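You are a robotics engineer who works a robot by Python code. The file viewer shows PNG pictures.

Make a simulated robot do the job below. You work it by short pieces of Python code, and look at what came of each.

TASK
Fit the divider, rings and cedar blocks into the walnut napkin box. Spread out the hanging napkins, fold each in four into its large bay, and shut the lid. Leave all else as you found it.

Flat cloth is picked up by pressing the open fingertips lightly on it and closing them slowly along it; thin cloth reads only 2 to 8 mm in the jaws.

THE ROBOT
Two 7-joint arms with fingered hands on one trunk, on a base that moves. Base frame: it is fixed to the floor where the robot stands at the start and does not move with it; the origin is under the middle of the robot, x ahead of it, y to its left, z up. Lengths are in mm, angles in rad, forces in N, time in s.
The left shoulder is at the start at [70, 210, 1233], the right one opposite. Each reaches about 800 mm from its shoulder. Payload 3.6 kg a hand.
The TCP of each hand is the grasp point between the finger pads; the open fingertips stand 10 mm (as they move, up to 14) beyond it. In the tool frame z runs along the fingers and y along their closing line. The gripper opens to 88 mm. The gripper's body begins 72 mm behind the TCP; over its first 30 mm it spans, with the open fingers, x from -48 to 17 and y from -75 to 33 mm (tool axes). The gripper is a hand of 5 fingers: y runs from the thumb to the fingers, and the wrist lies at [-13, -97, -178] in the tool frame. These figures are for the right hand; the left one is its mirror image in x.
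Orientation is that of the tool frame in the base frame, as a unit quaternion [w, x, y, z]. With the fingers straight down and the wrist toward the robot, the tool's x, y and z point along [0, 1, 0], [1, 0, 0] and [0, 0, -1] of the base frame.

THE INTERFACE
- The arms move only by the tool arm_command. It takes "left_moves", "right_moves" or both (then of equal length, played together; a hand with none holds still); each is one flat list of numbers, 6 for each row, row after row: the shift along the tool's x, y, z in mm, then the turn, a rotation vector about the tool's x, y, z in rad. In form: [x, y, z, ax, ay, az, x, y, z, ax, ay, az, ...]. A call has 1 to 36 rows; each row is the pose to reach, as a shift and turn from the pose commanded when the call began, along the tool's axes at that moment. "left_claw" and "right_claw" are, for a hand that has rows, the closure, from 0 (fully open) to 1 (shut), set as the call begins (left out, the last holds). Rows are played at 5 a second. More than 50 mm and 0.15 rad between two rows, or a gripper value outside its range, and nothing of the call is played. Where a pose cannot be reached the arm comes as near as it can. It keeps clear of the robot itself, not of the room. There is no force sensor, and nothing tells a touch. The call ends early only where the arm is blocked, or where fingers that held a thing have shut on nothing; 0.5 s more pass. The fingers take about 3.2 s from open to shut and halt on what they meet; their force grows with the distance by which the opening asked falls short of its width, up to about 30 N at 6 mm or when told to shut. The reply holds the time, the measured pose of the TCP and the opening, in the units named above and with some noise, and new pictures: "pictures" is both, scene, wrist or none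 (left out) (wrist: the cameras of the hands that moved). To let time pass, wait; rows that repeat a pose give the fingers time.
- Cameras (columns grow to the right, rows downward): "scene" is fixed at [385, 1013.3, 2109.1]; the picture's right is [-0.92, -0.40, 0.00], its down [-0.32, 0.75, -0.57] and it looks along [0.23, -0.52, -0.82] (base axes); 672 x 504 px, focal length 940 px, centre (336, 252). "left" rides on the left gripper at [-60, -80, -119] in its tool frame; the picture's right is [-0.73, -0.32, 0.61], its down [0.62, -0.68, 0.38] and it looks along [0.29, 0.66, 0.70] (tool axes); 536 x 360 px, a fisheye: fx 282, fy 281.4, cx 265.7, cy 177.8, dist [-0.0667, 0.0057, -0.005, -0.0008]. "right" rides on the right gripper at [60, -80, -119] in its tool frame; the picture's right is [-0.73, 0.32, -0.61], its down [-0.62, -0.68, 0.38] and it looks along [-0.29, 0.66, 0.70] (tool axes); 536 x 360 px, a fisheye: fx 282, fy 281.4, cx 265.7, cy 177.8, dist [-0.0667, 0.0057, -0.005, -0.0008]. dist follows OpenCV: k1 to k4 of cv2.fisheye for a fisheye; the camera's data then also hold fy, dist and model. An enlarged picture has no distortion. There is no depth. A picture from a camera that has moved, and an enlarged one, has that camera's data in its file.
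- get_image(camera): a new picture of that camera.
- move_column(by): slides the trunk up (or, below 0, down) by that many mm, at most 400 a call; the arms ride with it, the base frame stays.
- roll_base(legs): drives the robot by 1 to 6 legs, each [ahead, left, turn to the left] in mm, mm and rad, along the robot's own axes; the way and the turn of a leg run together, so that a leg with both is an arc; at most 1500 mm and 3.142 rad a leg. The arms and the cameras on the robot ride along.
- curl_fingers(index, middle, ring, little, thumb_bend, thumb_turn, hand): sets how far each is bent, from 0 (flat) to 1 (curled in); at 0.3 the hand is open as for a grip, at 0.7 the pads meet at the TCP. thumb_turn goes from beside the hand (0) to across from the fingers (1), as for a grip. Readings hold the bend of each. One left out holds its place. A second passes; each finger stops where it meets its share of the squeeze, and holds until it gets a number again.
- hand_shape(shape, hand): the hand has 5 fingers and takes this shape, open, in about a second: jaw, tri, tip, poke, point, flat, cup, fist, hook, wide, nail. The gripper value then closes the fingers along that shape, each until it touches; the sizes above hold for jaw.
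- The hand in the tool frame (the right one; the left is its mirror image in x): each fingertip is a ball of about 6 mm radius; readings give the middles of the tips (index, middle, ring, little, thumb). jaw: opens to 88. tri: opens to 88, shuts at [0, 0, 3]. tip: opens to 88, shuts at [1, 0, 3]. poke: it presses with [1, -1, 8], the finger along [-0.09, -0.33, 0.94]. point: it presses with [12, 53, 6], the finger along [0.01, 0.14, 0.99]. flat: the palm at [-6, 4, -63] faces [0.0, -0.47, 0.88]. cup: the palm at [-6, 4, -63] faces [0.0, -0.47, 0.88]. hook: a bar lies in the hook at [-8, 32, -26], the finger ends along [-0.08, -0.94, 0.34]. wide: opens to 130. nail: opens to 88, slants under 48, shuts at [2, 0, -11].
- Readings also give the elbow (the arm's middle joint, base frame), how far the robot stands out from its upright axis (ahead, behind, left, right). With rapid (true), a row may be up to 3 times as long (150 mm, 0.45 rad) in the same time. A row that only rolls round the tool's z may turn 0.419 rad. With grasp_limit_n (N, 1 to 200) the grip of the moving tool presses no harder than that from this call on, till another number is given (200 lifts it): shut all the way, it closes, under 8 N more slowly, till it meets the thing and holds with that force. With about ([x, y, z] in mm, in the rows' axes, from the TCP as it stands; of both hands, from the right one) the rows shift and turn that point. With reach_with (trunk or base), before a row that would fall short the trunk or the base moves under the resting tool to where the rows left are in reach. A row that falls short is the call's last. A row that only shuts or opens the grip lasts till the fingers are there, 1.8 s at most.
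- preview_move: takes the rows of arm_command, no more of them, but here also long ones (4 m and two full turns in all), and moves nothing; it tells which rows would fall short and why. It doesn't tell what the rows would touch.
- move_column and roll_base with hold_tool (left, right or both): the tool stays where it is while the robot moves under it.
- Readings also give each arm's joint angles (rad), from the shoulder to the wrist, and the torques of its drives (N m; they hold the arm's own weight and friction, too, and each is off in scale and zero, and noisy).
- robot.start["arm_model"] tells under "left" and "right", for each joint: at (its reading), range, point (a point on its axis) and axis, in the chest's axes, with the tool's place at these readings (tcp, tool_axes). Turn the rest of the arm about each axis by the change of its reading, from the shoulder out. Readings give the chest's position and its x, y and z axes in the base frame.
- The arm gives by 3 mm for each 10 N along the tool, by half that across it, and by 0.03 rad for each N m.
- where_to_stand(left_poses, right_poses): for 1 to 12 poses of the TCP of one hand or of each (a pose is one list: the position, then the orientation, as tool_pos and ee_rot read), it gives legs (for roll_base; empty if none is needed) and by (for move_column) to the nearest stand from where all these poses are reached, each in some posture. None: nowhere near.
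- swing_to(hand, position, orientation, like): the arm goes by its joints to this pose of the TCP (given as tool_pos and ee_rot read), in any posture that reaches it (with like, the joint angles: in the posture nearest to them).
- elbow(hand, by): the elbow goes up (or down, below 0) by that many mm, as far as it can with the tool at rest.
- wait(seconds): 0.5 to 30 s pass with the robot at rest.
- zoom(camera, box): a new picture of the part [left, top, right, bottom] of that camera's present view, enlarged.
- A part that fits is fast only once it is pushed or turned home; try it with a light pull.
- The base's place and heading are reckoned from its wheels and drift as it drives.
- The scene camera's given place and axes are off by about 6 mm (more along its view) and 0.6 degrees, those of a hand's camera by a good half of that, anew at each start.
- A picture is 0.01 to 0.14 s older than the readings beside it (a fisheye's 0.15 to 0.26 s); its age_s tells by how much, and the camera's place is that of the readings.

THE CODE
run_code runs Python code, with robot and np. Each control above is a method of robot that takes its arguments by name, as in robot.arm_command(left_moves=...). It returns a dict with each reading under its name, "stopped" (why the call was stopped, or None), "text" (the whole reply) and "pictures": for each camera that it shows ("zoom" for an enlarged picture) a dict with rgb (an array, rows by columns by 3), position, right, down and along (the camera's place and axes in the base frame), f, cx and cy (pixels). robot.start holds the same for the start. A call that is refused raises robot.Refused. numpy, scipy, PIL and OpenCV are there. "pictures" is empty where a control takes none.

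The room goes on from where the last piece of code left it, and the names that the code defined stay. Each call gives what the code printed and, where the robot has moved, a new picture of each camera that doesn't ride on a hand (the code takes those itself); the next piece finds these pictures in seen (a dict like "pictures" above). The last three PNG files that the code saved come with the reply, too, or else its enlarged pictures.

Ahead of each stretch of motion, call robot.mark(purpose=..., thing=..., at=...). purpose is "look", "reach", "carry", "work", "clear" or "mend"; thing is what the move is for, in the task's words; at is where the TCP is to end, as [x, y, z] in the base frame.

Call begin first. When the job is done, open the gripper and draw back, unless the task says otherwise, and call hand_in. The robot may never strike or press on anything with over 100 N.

Request:
begin()

```text
The code runs in /workdir/runs/start0.
time_s: 0.0
left_tool_pos: [344.3, 440.7, 1151.0]
left_ee_rot: [-0.001, 0.706, 0.708, -0.002]
left_gripper_width: 87.8
left_shape: jaw
left_bend: [0.3, 0.3, 0.3, 0.3, 0.3, 0.97]
left_fingertips: [[-4.9, 49.1, 1.9], [9.1, 50.3, 3.4], [23.5, 49.9, -0.1], [35.9, 47.6, -15.9], [-0.2, -50.3, 1.0]]
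left_joint angles: [-1.131, 1.192, 1.618, 2.238, 1.541, -1.414, 0.293]
left_joint torques: [2.8, 2.99, 7.23, -0.76, 0.0, 0.5, 0.02]
left_elbow: [-9.0, 506.0, 1198.0]
right_tool_pos: [467.2, 84.7, 1235.4]
right_ee_rot: [-0.002, 0.708, 0.706, 0.0]
right_gripper_width: 87.8
right_shape: jaw
right_bend: [0.3, 0.3, 0.3, 0.3, 0.3, 0.97]
right_fingertips: [[4.7, 48.9, 1.7], [-8.0, 49.8, 3.1], [-23.1, 49.3, 0.1], [-35.8, 48.0, -15.6], [-0.2, -49.8, 0.7]]
right_joint angles: [2.478, 0.054, -1.967, 1.656, 1.822, -1.178, 1.506]
right_joint torques: [10.69, 4.27, 3.88, -3.89, -0.41, -0.07, 0.08]
right_elbow: [268.0, -200.0, 1469.0]
trunk travel left (down, up): [-769.0, 171.0]
robot x, y, heading: [1.3, -1.7, 0.001]
stands out: [530.0, 270.0, 570.0, 270.0]
chest position: [2.0, 2.3, 1233.2]
chest axes: [[1.0, 0.0, -0.0016], [0.0, 1.0, -0.0019], [0.0016, 0.0019, 1.0]]
at 0 s; pictures: scene
```

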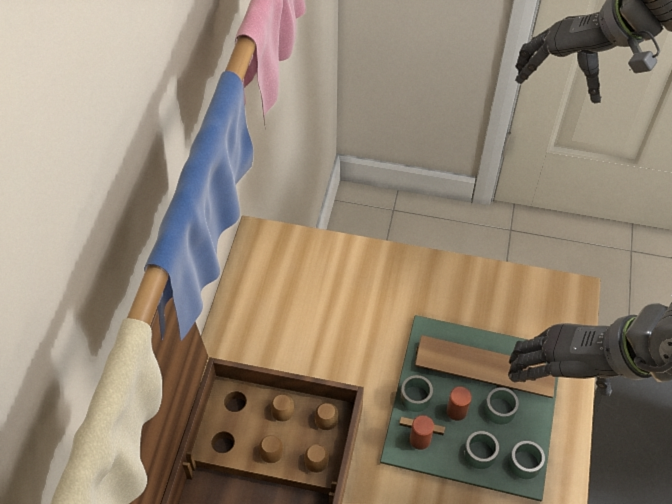

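```python
import numpy as np
from PIL import Image
print(robot.start.keys())
for k,v in robot.start['pictures'].items():
    print(k,{a:(b if a!='rgb' else b.shape) for a,b in v.items()})
print(robot.start['arm_model'])
def save(p,name,s=1):
    im=Image.fromarray(np.asarray(p['rgb']).astype(np.uint8))
    if s!=1: im=im.resize((int(im.width*s),int(im.height*s)),Image.LANCZOS)
    im.save(name)
P={}
for c in ['left','right','scene']:
    r=robot.get_image(camera=c)
    P[c]=r['pictures'][c]
    print(c,{a:(b if a!='rgb' else b.shape) for a,b in P[c].items()})
    save(P[c],c+'.png',2)
```

```text
dict_keys(['stopped', 'text', 'time_s', 'left_tool_pos', 'left_ee_rot', 'left_gripper_width', 'left_shape', 'left_bend', 'left_fingertips', 'left_joint angles', 'left_joint torques', 'left_elbow', 'right_tool_pos', 'right_ee_rot', 'right_gripper_width', 'right_shape', 'right_bend', 'right_fingertips', 'right_joint angles', 'right_joint torques', 'right_elbow', 'trunk travel left (down, up)', 'robot x, y, heading', 'stands out', 'chest position', 'chest axes', 'pictures', 'arm_model'])
scene {'position': array([ 385. , 1013.3, 2109.1]), 'right': array([-0.9186, -0.3952,  0.    ]), 'down': array([-0.3244,  0.7539, -0.5714]), 'along': array([ 0.2258, -0.5248, -0.8207]), 'f': 940.5, 'cx': 336.0, 'cy': 252.0, 'age_s': 0.047, 'rgb': (504, 672, 3)}
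right {'position': array([ 388.3,  144.6, 1353.8]), 'right': array([ 0.3209, -0.7292,  0.6044]), 'down': array([-0.685 , -0.6194, -0.3835]), 'along': array([ 0.654 , -0.2909, -0.6983]), 'f': 282.0, 'cx': 265.7, 'cy': 177.8, 'fy': 281.4, 'dist': array([-0.0667,  0.0057, -0.005 , -0.0008]), 'model': 'fisheye', 'age_s': 0.225, 'rgb': (360, 536, 3)}
left {'position': array([ 265.3,  380.6, 1270.7]), 'right': array([-0.3248, -0.728 , -0.6037]), 'down': array([-0.6828,  0.6222, -0.3828]), 'along': array([ 0.6543,  0.2879, -0.6992]), 'f': 282.0, 'cx': 265.7, 'cy': 177.8, 'fy': 281.4, 'dist': array([-0.0667,  0.0057, -0.005 , -0.0008]), 'model': 'fisheye', 'age_s': 0.164, 'rgb': (360, 536, 3)}
{'left': {'at': [-1.13028, 1.19223, 1.61757, 2.23734, 1.54182, -1.41441, 0.29322], 'range': [[-1.15192, 2.96706], [-0.40143, 2.56563], [-2.56563, 2.56563], [0.03491, 2.51327], [-2.86234, 2.86234], [-1.41372, 1.41372], [-3.00197, 3.00197]], 'point': [[68.0, 140.0, 0.5], [68.0, 208.0, 0.6], [37.3, 293.5, -13.8], [-10.6, 503.8, -34.5], [75.7, 505.2, 11.1], [244.0, 448.7, 98.7], [277.0, 448.8, 54.7]], 'axis': [[0.0, -1.0, -0.0019], [0.4279, 0.0017, -0.9038], [0.3341, -0.9295, 0.1564], [0.4668, 0.019, -0.8842], [-0.8501, 0.2851, -0.4427], [-0.2301, -0.9574, -0.1747], [-0.6003, -0.0017, 0.7998]], 'slides': [False, False, False, False, False, False, False], 'tcp': [340.6, 436.4, -79.3], 'tool_axes': [[-0.0012, 1.0, 0.0012], [1.0, 0.0012, -0.0019], [-0.0019, 0.0012, -1.0]]}, 'right': {'at': [2.47924, 0.05445, -1.96681, 1.65702, 1.82125, -1.17845, 1.5057], 'range': [[-1.15192, 2.96706], [-0.40143, 2.56563], [-2.56563, 2.56563], [0.03491, 2.51327], [-2.86234, 2.86234], [-1.41372, 1.41372], [-3.00197, 3.00197]], 'point': [[68.0, -144.7, 0.0], [68.0, -212.6, -0.1], [124.4, -217.8, 72.4], [265.8, -203.0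, 236.0], [310.6, -116.3, 233.9], [366.4, 66.5, 181.9], [399.4, 66.7, 138.0]], 'axis': [[0.0, -1.0, -0.0019], [0.7895, 0.0012, -0.6138], [0.6129, -0.056, 0.7882], [-0.7155, 0.3841, 0.5836], [0.2814, 0.923, -0.2624], [0.7969, -0.0724, 0.5998], [0.6016, 0.0037, -0.7988]], 'slides': [False, False, False, False, False, False, False], 'tcp': [463.2, 80.1, 4.2], 'tool_axes': [[0.0037, 1.0, 0.0074], [1.0, -0.0037, -0.0003], [-0.0003, 0.0074, -1.0]]}}
left {'position': array([ 265.3,  380.6, 1270.7]), 'right': array([-0.3248, -0.728 , -0.6037]), 'down': array([-0.6828,  0.6222, -0.3828]), 'along': array([ 0.6543,  0.2879, -0.6992]), 'f': 282.0, 'cx': 265.7, 'cy': 177.8, 'fy': 281.4, 'dist': array([-0.0667,  0.0057, -0.005 , -0.0008]), 'model': 'fisheye', 'age_s': 0.164, 'rgb': (360, 536, 3)}
right {'position': array([ 388.3,  144.6, 1353.8]), 'right': array([ 0.3209, -0.7292,  0.6044]), 'down': array([-0.685 , -0.6194, -0.3835]), 'along': array([ 0.654 , -0.2909, -0.6983]), 'f': 282.0, 'cx': 265.7, 'cy': 177.8, 'fy': 281.4, 'dist': array([-0.0667,  0.0057, -0.005 , -0.0008]), 'model': 'fisheye', 'age_s': 0.225, 'rgb': (360, 536, 3)}
scene {'position': array([ 385. , 1013.3, 2109.1]), 'right': array([-0.9186, -0.3952,  0.    ]), 'down': array([-0.3244,  0.7539, -0.5714]), 'along': array([ 0.2258, -0.5248, -0.8207]), 'f': 940.5, 'cx': 336.0, 'cy': 252.0, 'age_s': 0.047, 'rgb': (504, 672, 3)}
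at 0 s; pictures: left.png, right.png, scene.png
```

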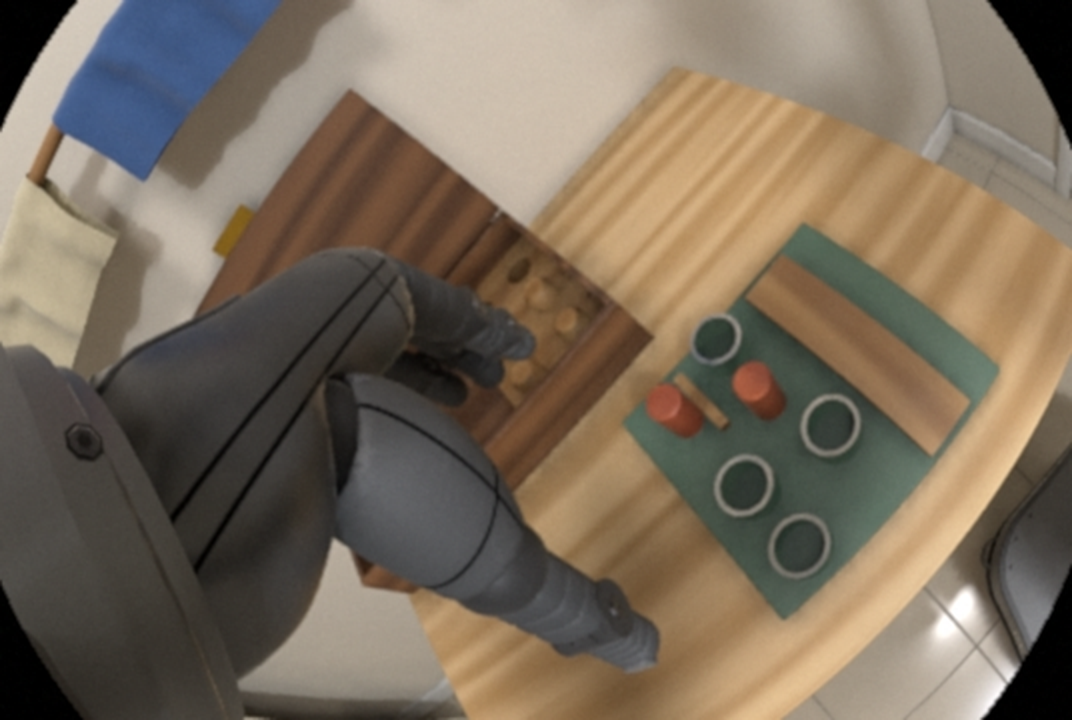

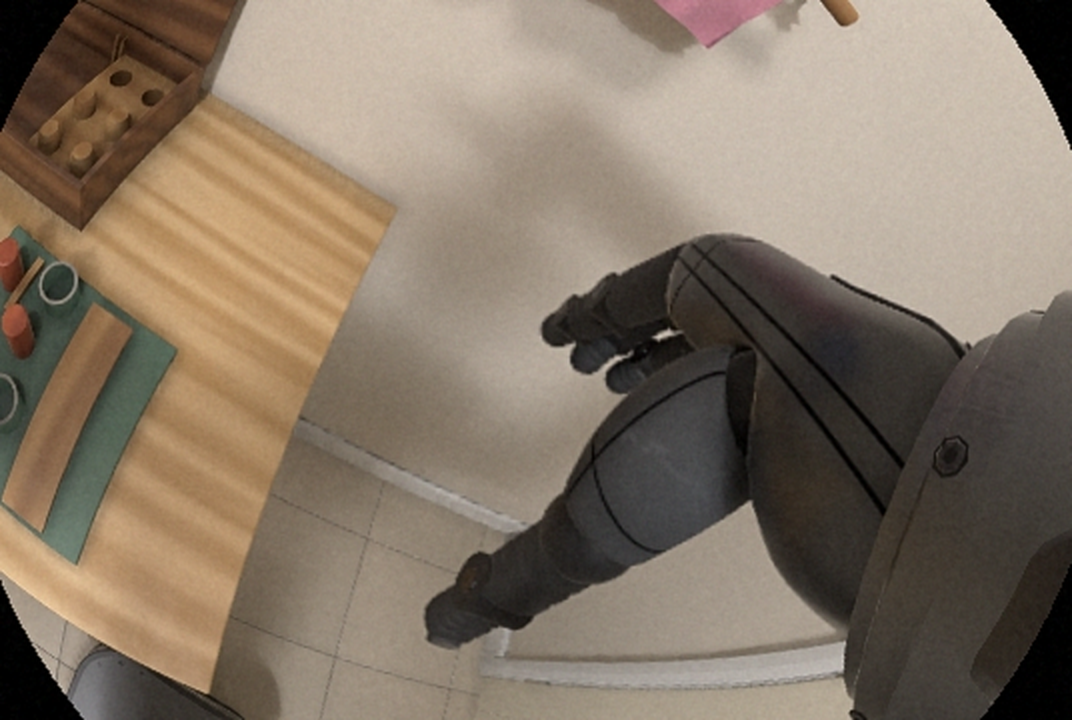

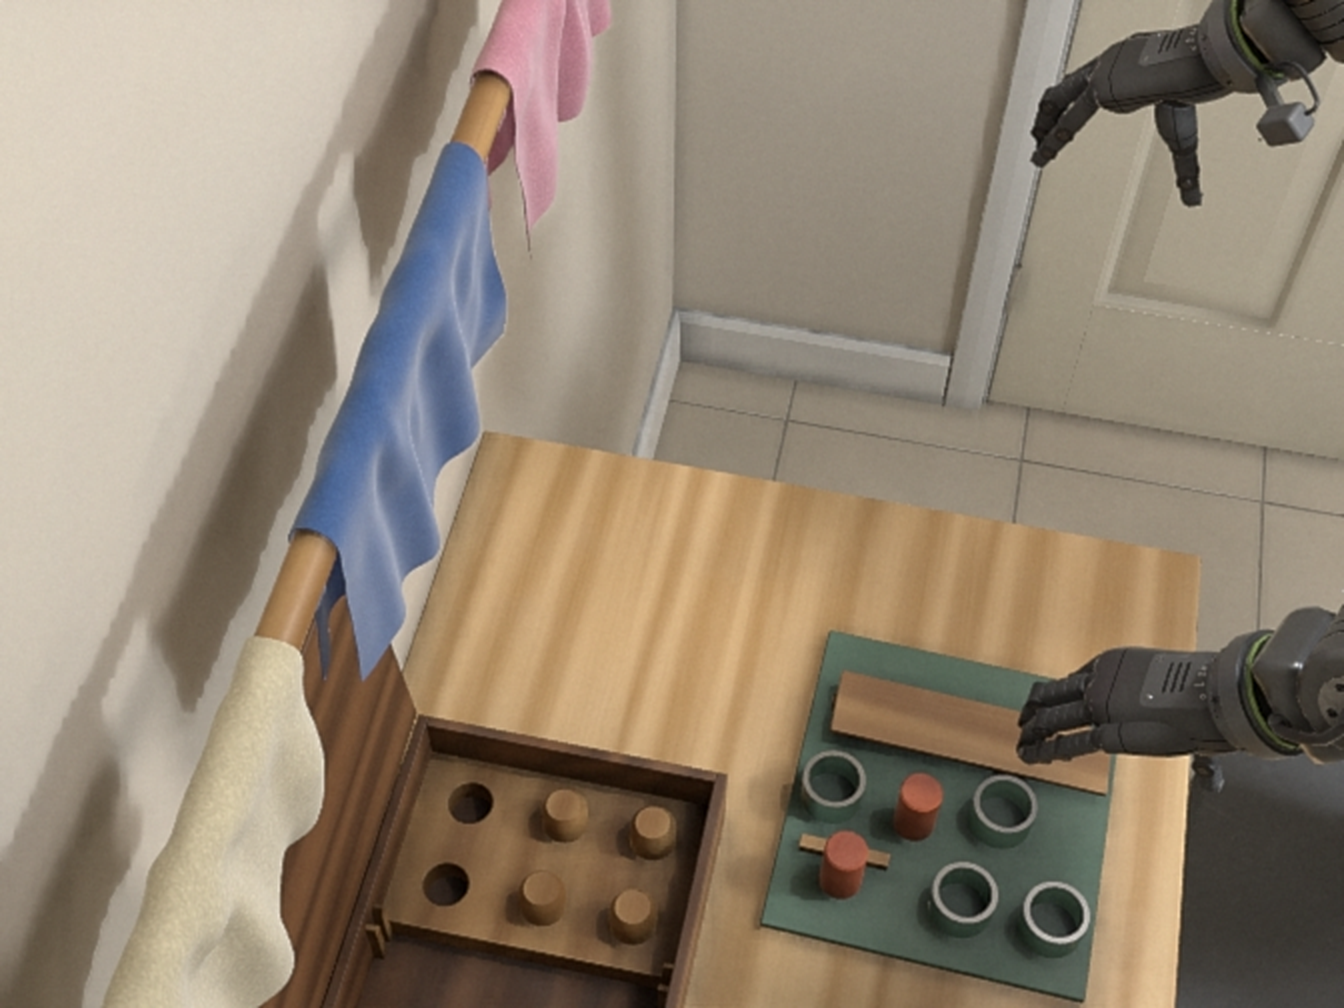

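```python
def zoom(cam,box,name=None):
    r=robot.zoom(camera=cam,box=box)
    p=r['pictures']['zoom']
    if name: save(p,name)
    return p
Z={}
Z['box']=zoom('scene',[160,340,380,504],'z1.png')
Z['mat']=zoom('scene',[360,305,610,504],'z2.png')
Z['lbox']=zoom('left',[170,80,350,260],'z3.png')
for k,v in Z.items(): print(k,{a:(b if a!='rgb' else b.shape) for a,b in v.items()})
```

```text
box {'position': array([ 385. , 1013.3, 2109.1]), 'right': array([-0.9186, -0.3952,  0.    ]), 'down': array([-0.3244,  0.7539, -0.5714]), 'along': array([ 0.2258, -0.5248, -0.8207]), 'f': 2872.7, 'cx': 537.6, 'cy': -265.7, 'age_s': 0.047, 'rgb': (504, 672, 3)}
mat {'position': array([ 385. , 1013.3, 2109.1]), 'right': array([-0.9186, -0.3952,  0.    ]), 'down': array([-0.3244,  0.7539, -0.5714]), 'along': array([ 0.2258, -0.5248, -0.8207]), 'f': 2381.9, 'cx': -41.4, 'cy': -134.2, 'age_s': 0.047, 'rgb': (504, 672, 3)}
lbox {'position': array([ 265.3,  380.6, 1270.7]), 'right': array([-0.3248, -0.728 , -0.6037]), 'down': array([-0.6828,  0.6222, -0.3828]), 'along': array([ 0.6543,  0.2879, -0.6992]), 'f': 762.6, 'cx': 286.4, 'cy': 293.2, 'age_s': 0.164, 'rgb': (536, 536, 3)}
at 0 s; pictures: z1.png, z2.png, z3.png
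```

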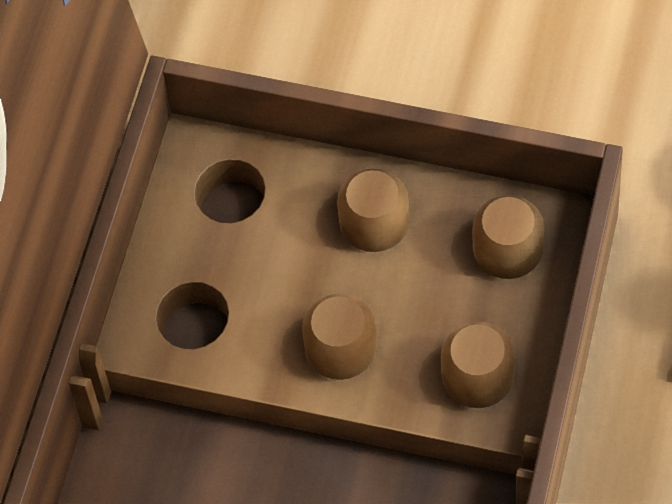

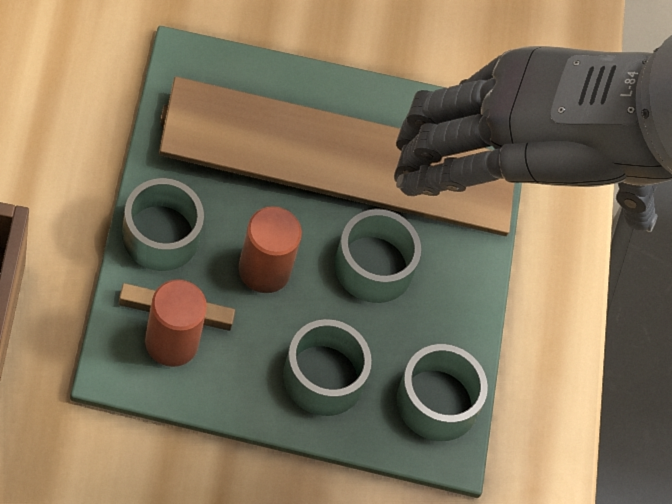

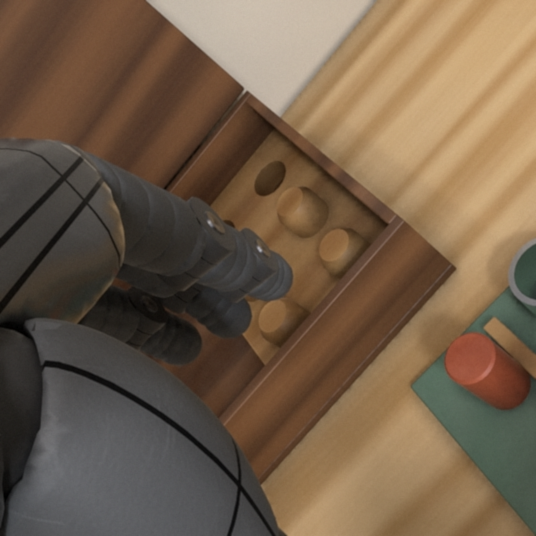

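```python
Z['a']=zoom('scene',[390,325,490,400],'z1.png')
Z['b']=zoom('left',[300,100,520,320],'z2.png')
Z['c']=zoom('right',[0,100,110,290],'z3.png')
```

```text
at 0 s; pictures: z1.png, z2.png, z3.png
```

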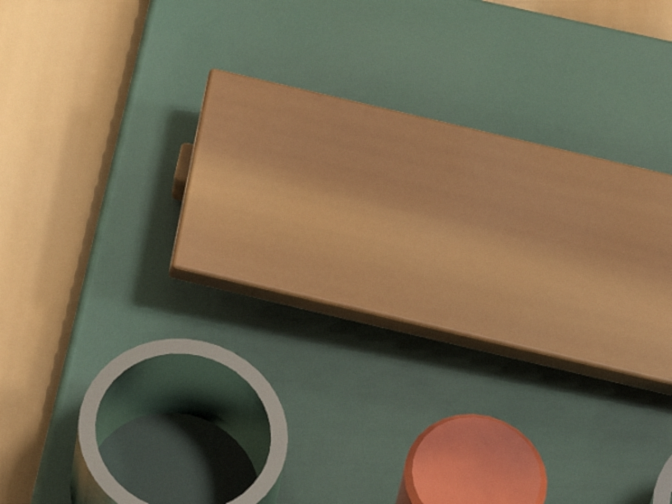

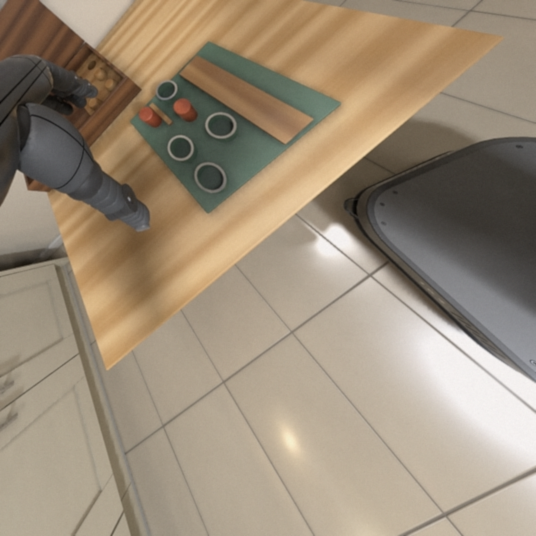

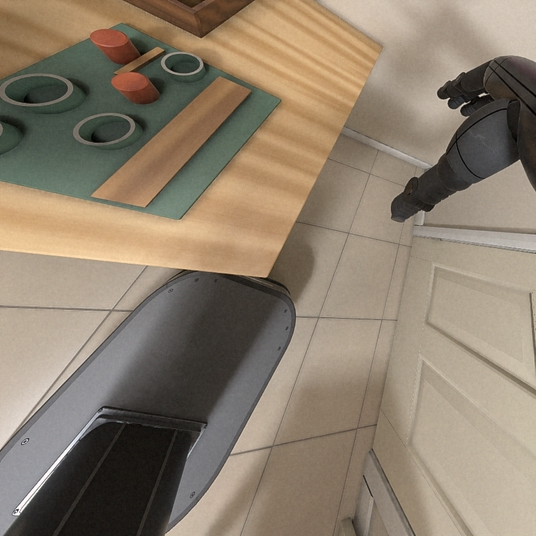

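```python
import cv2
from scipy.spatial.transform import Rotation as Rot
def ray(p,u,v):
    if p.get('model')=='fisheye':
        K=np.array([[p['f'],0,p['cx']],[0,p['fy'],p['cy']],[0,0,1.]])
        xy=cv2.fisheye.undistortPoints(np.array([[[u,v]]],float),K,np.array(p['dist'],float))[0,0]
        x,y=xy
    else:
        x=(u-p['cx'])/p['f']; y=(v-p['cy'])/p.get('fy',p['f'])
    d=x*np.array(p['right'])+y*np.array(p['down'])+np.array(p['along'])
    return np.array(p['position'],float),d/np.linalg.norm(d)
def onz(p,u,v,z):
    o,d=ray(p,u,v); return o+d*(z-o[2])/d[2]
def onplane(p,u,v,pt,n):
    o,d=ray(p,u,v); n=np.array(n,float); return o+d*np.dot(np.array(pt)-o,n)/np.dot(d,n)
def proj(p,X):
    X=np.atleast_2d(np.array(X,float))-np.array(p['position'])
    c=np.stack([X@np.array(p['right']),X@np.array(p['down']),X@np.array(p['along'])],1)
    if p.get('model')=='fisheye':
        r=np.hypot(c[:,0],c[:,1]); th=np.arctan2(r,c[:,2]); k=p['dist']
        td=th*(1+k[0]*th**2+k[1]*th**4+k[2]*th**6+k[3]*th**8)
        s=td/np.maximum(r,1e-9)
        return np.stack([p['cx']+p['f']*s*c[:,0],p['cy']+p['fy']*s*c[:,1]],1)
    return np.stack([p['cx']+p['f']*c[:,0]/c[:,2],p['cy']+p.get('fy',p['f'])*c[:,1]/c[:,2]],1)
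def tri(obs):
    A=np.zeros((3,3));b=np.zeros(3);rs=[]
    for p,u,v in obs:
        o,d=ray(p,u,v);M=np.eye(3)-np.outer(d,d);A+=M;b+=M@o;rs.append((o,d))
    X=np.linalg.solve(A,b)
    return X,[round(float(np.linalg.norm(np.cross(X-o,d))),1) for o,d in rs]
np.set_printoptions(precision=1,suppress=True,linewidth=160)
Z['lmat']=zoom('left',[305,105,505,305],'z1.png')
Z['lmat2']=zoom('left',[300,130,400,230],'z2.png')
Z['rbox']=zoom('right',[0,0,130,130],'z3.png')
for k in ['lmat','lmat2','rbox']: print(k,{a:(b if a!='rgb' else b.shape) for a,b in Z[k].items()})
```

```text
lmat {'position': array([ 265.3,  380.6, 1270.7]), 'right': array([-0.3, -0.7, -0.6]), 'down': array([-0.7,  0.6, -0.4]), 'along': array([ 0.7,  0.3, -0.7]), 'f': 397.0, 'cx': -56.1, 'cy': 189.8, 'age_s': 0.164, 'rgb': (536, 536, 3)}
lmat2 {'position': array([ 265.3,  380.6, 1270.7]), 'right': array([-0.3, -0.7, -0.6]), 'down': array([-0.7,  0.6, -0.4]), 'along': array([ 0.7,  0.3, -0.7]), 'f': 1302.5, 'cx': -159.3, 'cy': 256.1, 'age_s': 0.164, 'rgb': (536, 536, 3)}
rbox {'position': array([ 388.3,  144.6, 1353.8]), 'right': array([ 0.3, -0.7,  0.6]), 'down': array([-0.7, -0.6, -0.4]), 'along': array([ 0.7, -0.3, -0.7]), 'f': 274.3, 'cx': 588.0, 'cy': 588.0, 'age_s': 0.225, 'rgb': (536, 536, 3)}
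at 0 s; pictures: z1.png, z2.png, z3.png
```

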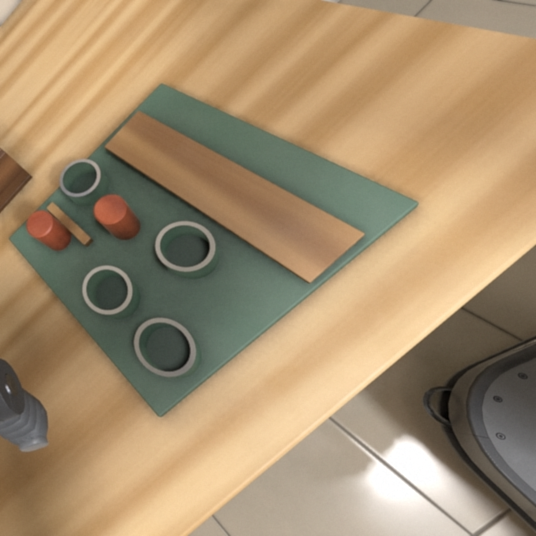

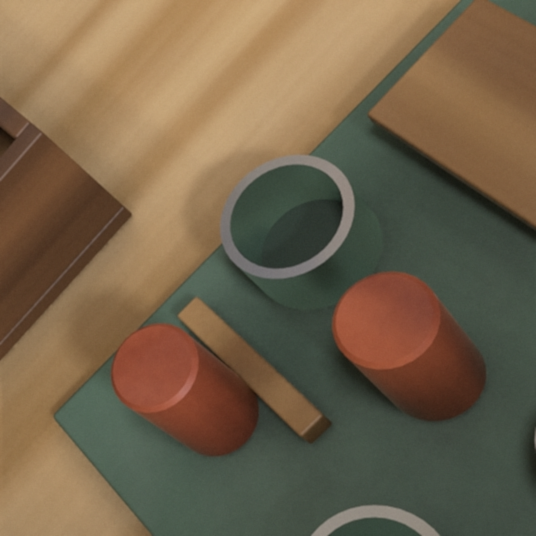

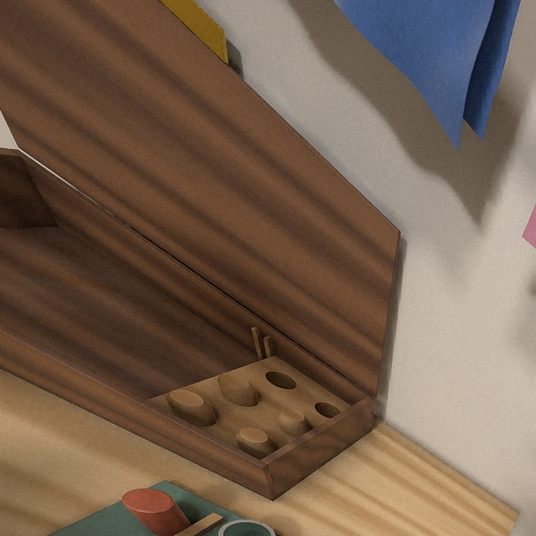

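```python
S=Z['mat'];L=Z['lmat'];L2=Z['lmat2'];B=Z['box'];RB=Z['rbox'];RC=Z['c'];LB=Z['lbox']
def T(n,*o):
    X,e=tri(o);print(n,X,e);return X
T('mat FR',(S,160,27),(L,161,83),(RC,281,99))
T('mat FL',(S,71,398),(L2,55,415))
T('mat NL',(S,481,493),(L,160,415))
T('mat NR',(L,417,203),(RC,180,219))
T('div FR',(S,176,77),(L,139,111),(RC,251,90))
T('div FL',(S,161,152),(L2,370,114),(RC,220,76))
T('div NL',(S,509,232),(L,310,281),(RC,91,196))
T('div NR',(L,364,233),(RC,145,207))
T('ring1',(S,163.5,214),(L2,288,216.5),(RC,182,63))
T('ring2',(S,381,245),(L,185,246),(RC,104,128))
T('ring3',(S,330,358),(L,107,290),(RC,36,89))
T('ring4',(S,446,383),(L,165,347))
T('ced1',(S,275,231),(L2,386,320),(RC,130,81))
T('ced2',(S,179,304),(L2,155,367),(RC,108,38))
T('stick a',(S,123,285),(L2,196,297))
T('stick b',(S,235,309),(L2,323,415))
T('stick c',(S,231,324),(L2,302,436))
T('box top NR',(B,622,147),(LB,398,216),(RB,269,464))
T('box top FR',(B,150,56),(LB,246,92),(RB,374,398))
T('box bot NR',(LB,456,268),(RB,273,500))
T('peg1',(B,371,193),(LB,294,200),(RB,289,416))
T('peg2',(B,508,221),(LB,334,246),(RB,252,436))
T('peg3',(B,337,320),(RB,232,381))
T('peg4',(B,477,349),(LB,274,318),(RB,186,399))
T('hole1',(B,230,191),(LB,270,177),(RB,328,410))
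T('hole2',(B,192,315),(RB,281,380))
T('table NR',(P['scene'],600,278),(Z['b'],502,38),(RC,268,277))
T('table FR',(P['scene'],242,216),(P['left'],337,34),(P['right'],198,104))
```

```text
mat FR [572.3 260.2 842.9] [5.1, 8.0, 5.3]
mat FL [533.6 507.7 831.5] [0.6, 0.6]
mat NL [300.9 467.6 824.1] [3.3, 3.3]
mat NR [340.9 221.  856.3] [5.3, 5.3]
div FR [547.5 302.3 863.3] [4.0, 8.0, 5.6]
div FL [538.7 353.2 861.8] [3.7, 7.5, 5.8]
div NL [331.7 314.  848.7] [5.5, 9.8, 5.2]
div NR [339.5 261.1 865.6] [5.3, 5.3]
ring1 [520.8 396.2 871.6] [2.8, 8.0, 6.2]
ring2 [398.1 365.4 872.7] [4.1, 9.5, 6.3]
ring3 [403.5 443.6 872.2] [2.9, 8.5, 6.4]
ring4 [339.4 425.5 850.5] [2.3, 2.3]
ced1 [456.8 393.  895. ] [2.9, 7.9, 6.0]
ced2 [490.7 457.4 895.7] [1.9, 6.8, 5.5]
stick a [531.  434.8 840.9] [1.4, 1.4]
stick b [466.  422.9 838.1] [0.5, 0.5]
stick c [464.8 432.6 837.6] [0.1, 0.1]
box top NR [592.4 441.8 911.8] [6.2, 4.8, 7.8]
box top FR [811.9 487.  910.7] [2.7, 3.8, 5.0]
box bot NR [585.7 438.7 844.5] [6.0, 6.0]
peg1 [686.8 503.7 896.1] [2.1, 6.5, 5.2]
peg2 [623.9 492.3 896.4] [1.5, 4.8, 4.4]
peg3 [673.9 570.4 901.3] [0.5, 0.5]
peg4 [611.2 556.1 896.1] [0.4, 5.4, 5.3]
hole1 [757.5 518.4 870.7] [2.8, 4.9, 5.5]
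hole2 [744.6 583.9 875.2] [2.8, 2.8]
table NR [318.9  64.8 831.9] [8.4, 9.6, 1.3]
table FR [913.6 188.3 834.8] [4.2, 4.7, 4.0]
at 0 s; pictures: none, as the robot has not moved
```

```python
Z['lbase']=zoom('left',[420,150,536,360],'z1.png')
Z['lnap']=zoom('left',[0,0,180,180],'z2.png')
Z['rnap']=zoom('right',[280,0,460,100],'z3.png')
```

```text
at 0 s; pictures: z1.png, z2.png, z3.png
```

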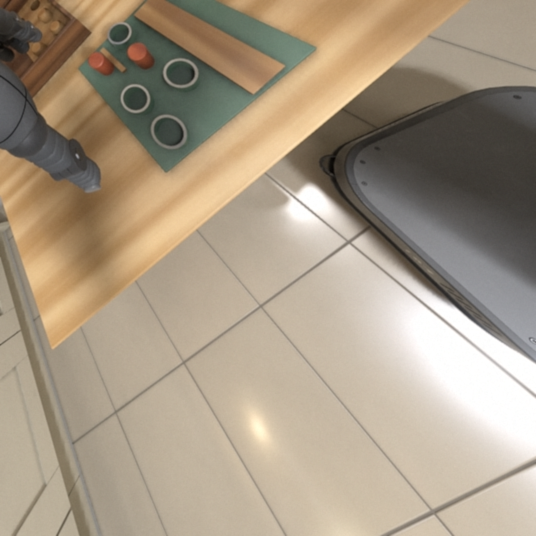

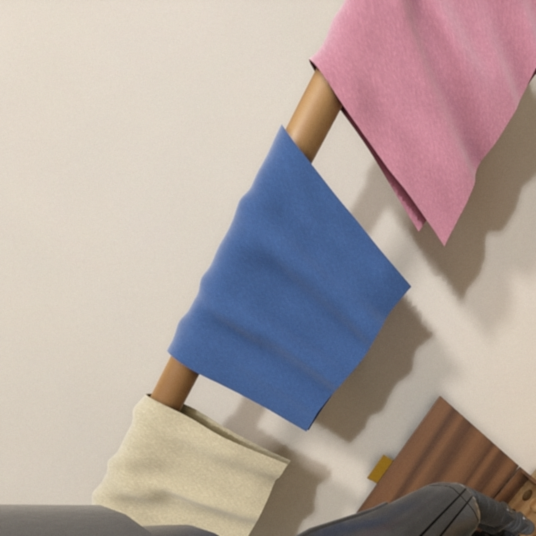

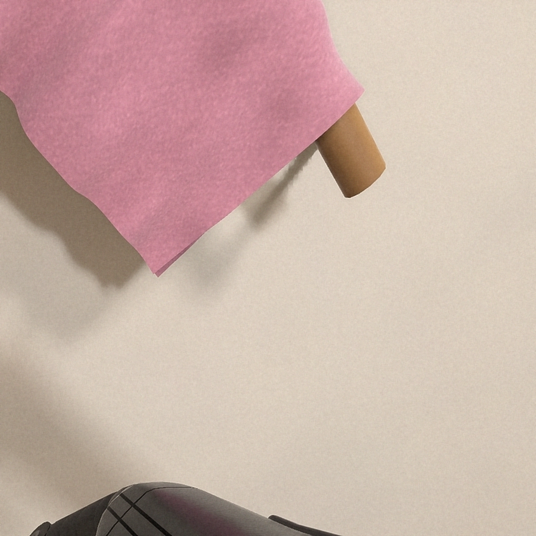

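```python
Z['lleft']=zoom('left',[100,220,330,360],'z1.png')
Z['snap']=zoom('scene',[100,0,340,180],'z2.png')
Z['snap2']=zoom('scene',[20,230,280,425],'z3.png')
```

```text
at 0 s; pictures: z1.png, z2.png, z3.png
```

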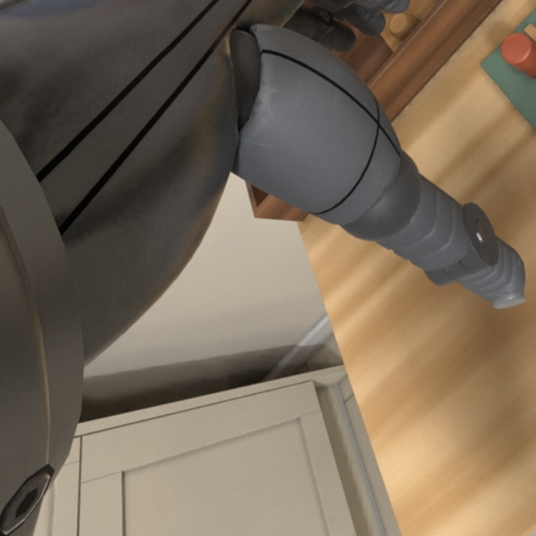

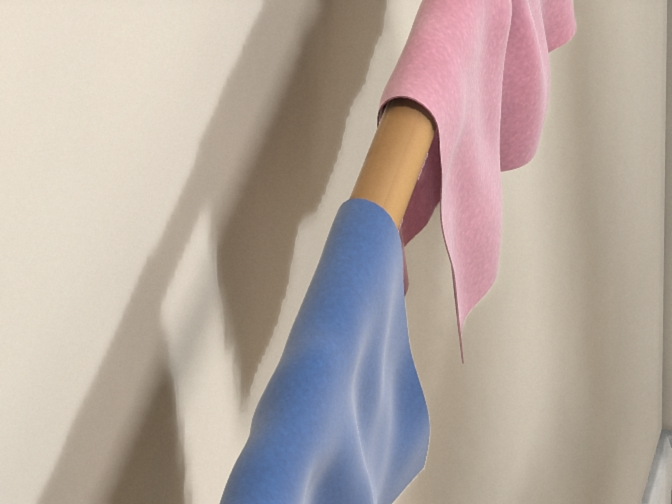

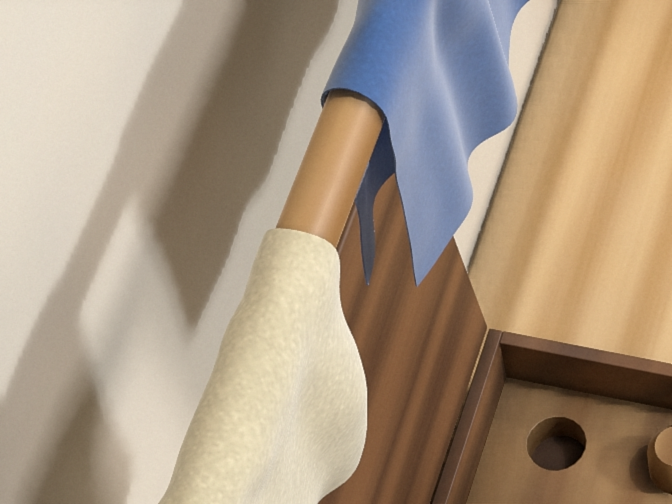

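```python
from scipy.optimize import least_squares
camof={}
def tag(p,c): p['cam']=c; return p
for k in ['box','mat','a','snap','snap2']: tag(Z[k],'scene')
for k in ['lbox','b','lmat','lmat2','lbase','lnap','lleft']: tag(Z[k],'left')
for k in ['c','rbox','rnap']: tag(Z[k],'right')
for c in P: tag(P[c],c)
def corr(p,x):
    # x: shift (cam axes) and rotation (cam axes)
    q=dict(p); R=np.stack([p['right'],p['down'],p['along']],1).astype(float)
    U,_,Vt=np.linalg.svd(R); R=U@Vt
    q['position']=np.array(p['position'])+R@x[:3]
    R2=R@Rot.from_rotvec(x[3:6]).as_matrix()
    q['right'],q['down'],q['along']=R2[:,0],R2[:,1],R2[:,2]
    return q
pts={
'matFR':[(S,160,27),(L,161,83),(RC,281,99)],
'matFL':[(S,71,398),(L2,55,415)],
'matNL':[(S,481,493),(L,160,415)],
'matNR':[(L,417,203),(RC,180,219)],
'divFR':[(Z['a'],211,69),(L,139,111),(RC,251,90)],
'divFL':[(Z['a'],170,267),(L2,370,114),(RC,220,76)],
'divNL':[(S,509,232),(L,310,281),(RC,91,196)],
'divNR':[(L,364,233),(RC,145,207)],
'ring1':[(S,163.5,214),(L2,288,216.5),(RC,182,63)],
'ring2':[(S,381,245),(L,185,246),(RC,104,128)],
'ring3':[(S,330,358),(L,107,290),(RC,36,89)],
'ring4':[(S,446,383),(L,165,347)],
'ced1':[(S,275,231),(L2,386,320),(RC,130,81)],
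'ced2':[(S,179,304),(L2,155,367),(RC,108,38)],
'stkA':[(S,123,285),(L2,196,297)],
'stkB':[(S,235,309),(L2,323,415)],
'stkC':[(S,231,324),(L2,302,436)],
'boxNR':[(B,622,147),(LB,398,216),(RB,269,464)],
'boxFR':[(B,150,56),(LB,246,92),(RB,374,398)],
'tabbox':[(LB,456,268),(RB,273,500)],
'peg1':[(B,371,193),(LB,294,200),(RB,289,416)],
'peg2':[(B,508,221),(LB,334,246),(RB,252,436)],
'peg3':[(B,337,320),(RB,232,381)],
'peg4':[(B,477,349),(LB,274,318),(RB,186,399)],
'hole1':[(B,230,191),(LB,270,177),(RB,328,410)],
'hole2':[(B,192,315),(RB,281,380)],
'tabNR':[(P['scene'],599.5,277.5),(Z['b'],502,38),(RC,268,277)],
'tabFR':[(P['scene'],242,215.8),(P['left'],336.5,33.5),(P['right'],198,104)],
'nbL':[(Z['snap2'],416,287),(Z['lnap'],309,430),(RB,459,150)],
'npL':[(Z['snap'],463,363),(Z['lnap'],444,246)],
'lidR':[(Z['lnap'],441,396),(RB,401,231)],
}
del pts['nbL']
groups=[['matFR','matFL','matNL','matNR'],['ring1','ring2','ring3','ring4'],['ced1','ced2'],['boxNR','boxFR'],['peg1','peg2','peg3','peg4'],['hole1','hole2'],['tabNR','tabFR','tabbox'],['stkA','stkB','stkC']]
def bundle(pts,groups,cams=('scene','left','right'),prior=None):
    names=list(pts); X0=np.array([tri(pts[n])[0] for n in names])
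    sig={'scene':np.array([4,4,8,.007,.007,.007]),'left':np.array([2.5,2.5,3,.004,.004,.004]),'right':np.array([2.5,2.5,3,.004,.004,.004])}
    nc=len(cams)
    def res(x):
        C={c:x[6*i:6*i+6]*sig[c] for i,c in enumerate(cams)}
        X=x[6*nc:].reshape(-1,3); r=list(x[:6*nc]); cache={}
        for n,Xn in zip(names,X):
            for p,u,v in pts[n]:
                if id(p) not in cache: cache[id(p)]=corr(p,C[p['cam']])
                q=cache[id(p)]
                r+=list((proj(q,Xn)[0]-[u,v])/(1.0 if p['f']<1000 else 1.5))
        for g in groups:
            z=np.array([X[names.index(n),2] for n in g]); r+=list((z-z.mean())/0.3)
        return np.array(r)
    s=least_squares(res,np.r_[np.zeros(6*nc),X0.ravel()],loss='soft_l1')
    C={c:s.x[6*i:6*i+6]*sig[c] for i,c in enumerate(cams)}
    return C,dict(zip(names,s.x[6*nc:].reshape(-1,3))),s
C,X,s=bundle(pts,groups)
for c in C: print(c,C[c][:3],np.degrees(C[c][3:]).round(2).tolist())
for n in X: print(n,X[n],[np.round(proj(corr(p,C[p['cam']]),X[n])[0]-[u,v],1).tolist() for p,u,v in pts[n]])
```

```text
scene [ 0.9 -0.5 -2.2] [0.36, 0.29, -0.47]
left [-3.2 -1.4  2.4] [0.14, -0.01, 0.12]
right [-0.6  6.2 -0.5] [0.11, -0.01, -0.18]
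matFR [565.8 257.3 854. ] [[-1.0, -0.4], [0.4, 0.7], [-0.1, 0.4]]
matFL [525.4 503.2 853.9] [[-0.3, -1.5], [-0.2, 0.8]]
matNL [299.7 465.  854. ] [[-0.5, 0.0], [0.2, 0.2]]
matNR [340.5 219.6 853.9] [[-0.0, -0.5], [-0.5, 0.1]]
divFR [541.6 298.7 874.6] [[0.1, 0.1], [-0.2, -0.3], [0.2, 0.2]]
divFL [532.5 348.9 873.4] [[-0.2, -0.3], [0.1, 0.4], [-0.4, 0.2]]
divNL [329.5 309.7 861. ] [[-0.3, -0.5], [-0.1, 0.3], [0.0, 0.3]]
divNR [339.2 259.7 861.8] [[0.0, 0.0], [-0.0, -0.0]]
ring1 [514.2 390.8 883.5] [[1.3, -0.5], [-0.9, -0.1], [0.0, 0.4]]
ring2 [394.3 360.2 883.6] [[0.5, 0.6], [-0.5, 0.1], [0.8, 0.9]]
ring3 [399.3 437.1 883.6] [[0.2, 0.5], [-0.4, -0.1], [0.2, 0.6]]
ring4 [336.2 425.  883.5] [[0.9, 0.0], [-0.3, -0.3]]
ced1 [451.8 387.6 906.5] [[-0.4, -0.4], [0.0, -0.1], [-0.4, 0.2]]
ced2 [485.  451.1 906.5] [[0.1, 0.4], [0.2, -0.0], [0.2, -0.3]]
stkA [522.2 433.  865. ] [[-0.1, -0.7], [-0.1, 0.4]]
stkB [458.6 422.  865. ] [[-0.3, 0.5], [0.2, -0.1]]
stkC [457.1 431.3 865. ] [[0.7, 0.5], [-0.2, -0.5]]
boxNR [587.5 437.7 918.8] [[-14.1, -2.1], [0.8, 0.5], [-3.8, 0.1]]
boxFR [802.4 481.8 918.7] [[-0.1, 0.6], [0.5, -1.5], [-0.9, -0.7]]
tabbox [583.4 437.1 845.9] [[-0.2, 0.2], [0.3, 0.6]]
peg1 [679.8 497.4 905.3] [[1.6, -0.7], [-2.0, 0.6], [3.6, -0.5]]
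peg2 [616.6 486.1 905.5] [[-0.2, 1.2], [1.2, -0.1], [0.4, -0.8]]
peg3 [666.9 561.2 905.4] [[0.6, 1.0], [2.4, -0.5]]
peg4 [603.8 548.6 905.4] [[0.3, 1.1], [0.2, -1.6], [-0.2, -0.3]]
hole1 [748.4 512.4 879. ] [[-0.5, -0.6], [0.3, 0.4], [-0.4, 0.2]]
hole2 [735.7 575.2 878.9] [[-0.3, -0.5], [-0.7, 0.1]]
tabNR [317.9  65.2 845.8] [[0.4, 0.6], [0.1, -0.8], [-0.3, -0.6]]
tabFR [904.1 187.  845.8] [[0.2, 0.4], [0.4, -0.2], [0.5, -0.8]]
npL [ 768.5  326.5 1258.5] [[-0.1, 0.2], [0.1, -0.2]]
lidR [ 833.9  487.3 1142.7] [[-0.8, -0.2], [-0.2, 0.3]]
at 0 s; pictures: none, as the robot has not moved
```

```python
CAL=dict(C)
def cc(p): return corr(p,CAL[p['cam']])
TH=np.radians(11.7); O=np.array([317.9,65.2,0]); U=np.array([np.cos(TH),np.sin(TH),0]); V=np.array([-np.sin(TH),np.cos(TH),0]); ZZ=np.array([0,0,1.])
RT=np.stack([U,V,ZZ],1)
def tt(X): return (np.array(X,float)-O)@RT
def bb(t): return O+np.array(t,float)@RT.T
for n in X: print(n,tt(X[n]))
print('table NL',tt(onz(cc(Z['lbase']),52,348,846)),tt(onz(cc(Z['b']),108,369,846)))
print('table left edge',tt(onz(cc(Z['lleft']),303,228,846)),tt(onz(cc(Z['lleft']),398,530,846)))
print('box NL top',tt(onz(cc(Z['lleft']),255,218,919)),'bottom',tt(onz(cc(Z['lleft']),303,221,846)))
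print('box FL top',tt(onz(cc(RB),18,149,919)))
for z in [200,250,300]:
  print('base',z,[onz(cc(RC),u,v,z) for u,v in [(200,272),(262,281),(294,312),(160,292)]],[onz(cc(Z['lbase']),u,v,z) for u,v in [(335,160),(352,140),(490,88),(345,195)]])
print('robot',tt([0,0,0]))
def T2(n,*o):
    Xx,e=tri([(cc(p),u,v) for p,u,v in o]);print(n,tt(Xx),e);return Xx
LN=Z['lnap']
T2('blue L corner front',(Z['snap2'],416,287),(LN,309,430))
T2('blue R corner front',(LN,411,287),(RB,459,150))
T2('blue R corner front',(LN,411,287),(Z['snap'],425,467))
T2('blue L top',(Z['snap2'],335,90),(LN,168,352))
T2('blue R top',(Z['snap'],355,198),(LN,282,124))
T2('pink L top',(Z['snap'],395,97),(LN,310,61))
T2('cream R top',(Z['snap2'],285,229),(LN,147,394))
T2('pink R corner',(Z['snap'],572,42),(Z['rnap'],157,276))
T2('tab',(LN,367,477),(RB,170,0))
T2('tab',(LN,384,456),(RB,222,28))
```

```text
matFR [281.7 137.8 854. ]
matFL [292.1 386.8 853.9]
matNL [ 63.2 395.1 854. ]
matNR [ 53.4 146.6 853.9]
divFR [266.4 183.3 874.6]
divFL [267.7 234.3 873.4]
divNL [ 60.9 237.  861. ]
divNR [ 60.3 186.2 861.8]
ring1 [258.2 279.  883.5]
ring2 [134.6 273.4 883.6]
ring3 [155.2 347.7 883.6]
ring4 [ 90.9 348.7 883.5]
ced1 [196.5 288.6 906.5]
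ced2 [241.9 344.  906.5]
stkA [274.7 318.7 865. ]
stkB [210.1 320.8 865. ]
stkC [210.5 330.3 865. ]
boxNR [339.5 310.1 918.8]
boxFR [558.9 309.7 918.7]
tabbox [335.4 310.4 845.9]
peg1 [442.  349.8 905.3]
peg2 [377.8 351.6 905.5]
peg3 [442.3 414.9 905.4]
peg4 [378.  415.4 905.4]
hole1 [512.3 350.6 879. ]
hole2 [512.6 414.7 878.9]
tabNR [ -0.    0.  845.8]
tabFR [598.7   0.4 845.8]
npL [ 494.2  164.5 1258.5]
lidR [ 590.9  308.7 1142.7]
table NL [  1.8 702.7 846. ] [  0.9 700.  846. ]
table left edge [328.2 695.1 846. ] [ 50.2 705.7 846. ]
box NL top [334.5 691.3 919. ] bottom [335.5 691.4 846. ]
box FL top [563.9 690.2 919. ]
base 200 [array([188.4, 159.7, 200. ]), array([218.3, -24.6, 200. ]), array([ 173.5, -188.9,  200. ]), array([124.1, 208.7, 200. ])] [array([196.4, 179.5, 200. ]), array([219.1, 112.3, 200. ]), array([ 203.3, -164.5,  200. ]), array([128.2, 227.8, 200. ])]
base 250 [array([196.9, 158.9, 250. ]), array([225.5, -17.4, 250. ]), array([ 182.6, -174.6,  250. ]), array([135.4, 205.8, 250. ])] [array([199.7, 189. , 250. ]), array([221.4, 124.9, 250. ]), array([ 206.3, -139. ,  250. ]), array([134.8, 235.1, 250. ])]
base 300 [array([205.4, 158.1, 300. ]), array([232.6, -10.2, 300. ]), array([ 191.7, -160.2,  300. ]), array([146.7, 202.9, 300. ])] [array([203.1, 198.5, 300. ]), array([223.7, 137.5, 300. ]), array([ 209.4, -113.4,  300. ]), array([141.3, 242.3, 300. ])]
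robot [-324.5    0.6    0. ]
blue L corner front [ 503.6  474.7 1272. ] [1.9, 1.9]
blue R corner front [ 502.3  228.6 1263.3] [0.4, 0.4]
blue R corner front [ 493.8  230.1 1264. ] [0.3, 0.3]
blue L top [ 515.9  475.2 1403. ] [0.3, 0.3]
blue R top [ 515.2  216.4 1402.2] [0.9, 0.9]
pink L top [ 514.5  159.8 1403.4] [1.1, 1.1]
cream R top [ 514.8  532.4 1402.5] [0.3, 0.3]
pink R corner [ 495.4  -69.8 1261.4] [16.1, 16.1]
tab [ 614.6  533.7 1150.7] [10.7, 10.7]
tab [ 596.8  474.4 1161.6] [0.9, 0.9]
at 0 s; pictures: none, as the robot has not moved
```

```python
AM=robot.start['arm_model']
def q2R(q): return Rot.from_quat([q[1],q[2],q[3],q[0]]).as_matrix()
def R2q(R):
    x,y,z,w=Rot.from_matrix(R).as_quat(); return [float(w),float(x),float(y),float(z)]
def fk(hand,q,full=False):
    m=AM[hand]; R=np.eye(3); t=np.zeros(3); pts=[]
    for i in range(7):
        a=np.array(m['axis'][i]); a=a/np.linalg.norm(a); p=np.array(m['point'][i])
        pts.append(R@p+t)
        Ri=Rot.from_rotvec(a*(q[i]-m['at'][i])).as_matrix()
        t=t+R@(p-Ri@p); R=R@Ri
    A=np.array(m['tool_axes']).T
    out=(R@np.array(m['tcp'])+t, R@A)
    return out+(pts,) if full else out
def toolR(y,z):
    z=np.array(z,float);z/=np.linalg.norm(z);y=np.array(y,float);y=y-z*(y@z);y/=np.linalg.norm(y)
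    return np.stack([np.cross(y,z),y,z],1)
def pose7(t,Rt): return [float(a) for a in bb(t)]+R2q(RT@Rt)
Rdown=toolR([1,0,0],[0,0,-1])
for t in [[512,350,915],[560,350,915],[700,350,915],[447,452,900]]:
    try:
        r=robot.where_to_stand(right_poses=[pose7(t,Rdown)])
        print(t,r['text'])
    except Exception as e: print(t,e)
for h in ['left','right']:
    p,R,pts_=fk(h,robot.start[h+'_joint angles'],True); print(h,p,[a for a in pts_])
    p,R,pts_=fk(h,[0,0,0,0,0,0,0],True); print(h,p,R,[a for a in pts_])
Z['slot']=zoom('scene',[170,440,226,482],'z1.png')
Z['slot2']=zoom('scene',[310,462,366,504],'z2.png')
Z['divend']=zoom('scene',[400,330,456,372],'z3.png')
for k in ['slot','slot2','divend']: tag(Z[k],'scene')
```

```text
[512, 350, 915] legs: [[150.0, 375.0, 0.0], [0.0, 0.0, 0.262]]
by: -100.0
[560, 350, 915] legs: [[150.0, 375.0, 0.0], [0.0, 0.0, 0.524]]
by: -100.0
[700, 350, 915] legs: [[150.0, 375.0, 0.0], [0.0, 0.0, 1.047]]
by: -100.0
[447, 452, 900] legs: [[150.0, 375.0, 0.0], [0.0, 0.0, 0.262]]
by: -100.0
left [340.6 436.4 -79.4] [array([ 68. , 140. ,   0.5]), array([ 68. , 208. ,   0.6]), array([ 37.3, 293.5, -13.8]), array([-10.7, 503.8, -34.5]), array([ 75.6, 505.1,  11.1]), array([243.9, 448.6,  98.6]), array([276.9, 448.7,  54.6])]
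left [  39.7  196.9 -797.6] [[-0.   0.8 -0.6]
 [ 1.   0.   0. ]
 [ 0.  -0.6 -0.8]] [array([ 68. , 140. ,   0.5]), array([ 68. , 208. ,   0.6]), array([ 68.2, 208.2, -91.4]), array([  97.7,  208.6, -306. ]), array([  68.7,  208.8, -399.2]), array([  69. ,  209.1, -597.2]), array([  69. ,  209.2, -652.2])]
right [463.3  80.3   3.8] [array([  68. , -144.7,    0. ]), array([  68. , -212.6,   -0.1]), array([ 124.5, -217.8,   72.3]), array([ 266.1, -202.9,  235.7]), array([ 310.9, -116.2,  233.6]), array([366.8,  66.6, 181.6]), array([399.7,  66.8, 137.7])]
right [  39.5 -198.6 -798.4] [[ 0.   0.8 -0.6]
 [ 1.   0.   0. ]
 [ 0.  -0.6 -0.8]] [array([  68. , -144.7,    0. ]), array([  68. , -212.6,   -0.2]), array([  68.1, -212.5,  -92.2]), array([  97.6, -212.1, -306.9]), array([  68.6, -211.9, -400.1]), array([  68.8, -211.6, -598.2]), array([  68.9, -211.5, -653.1])]
at 0 s; pictures: scene, z1.png, z2.png, z3.png
```

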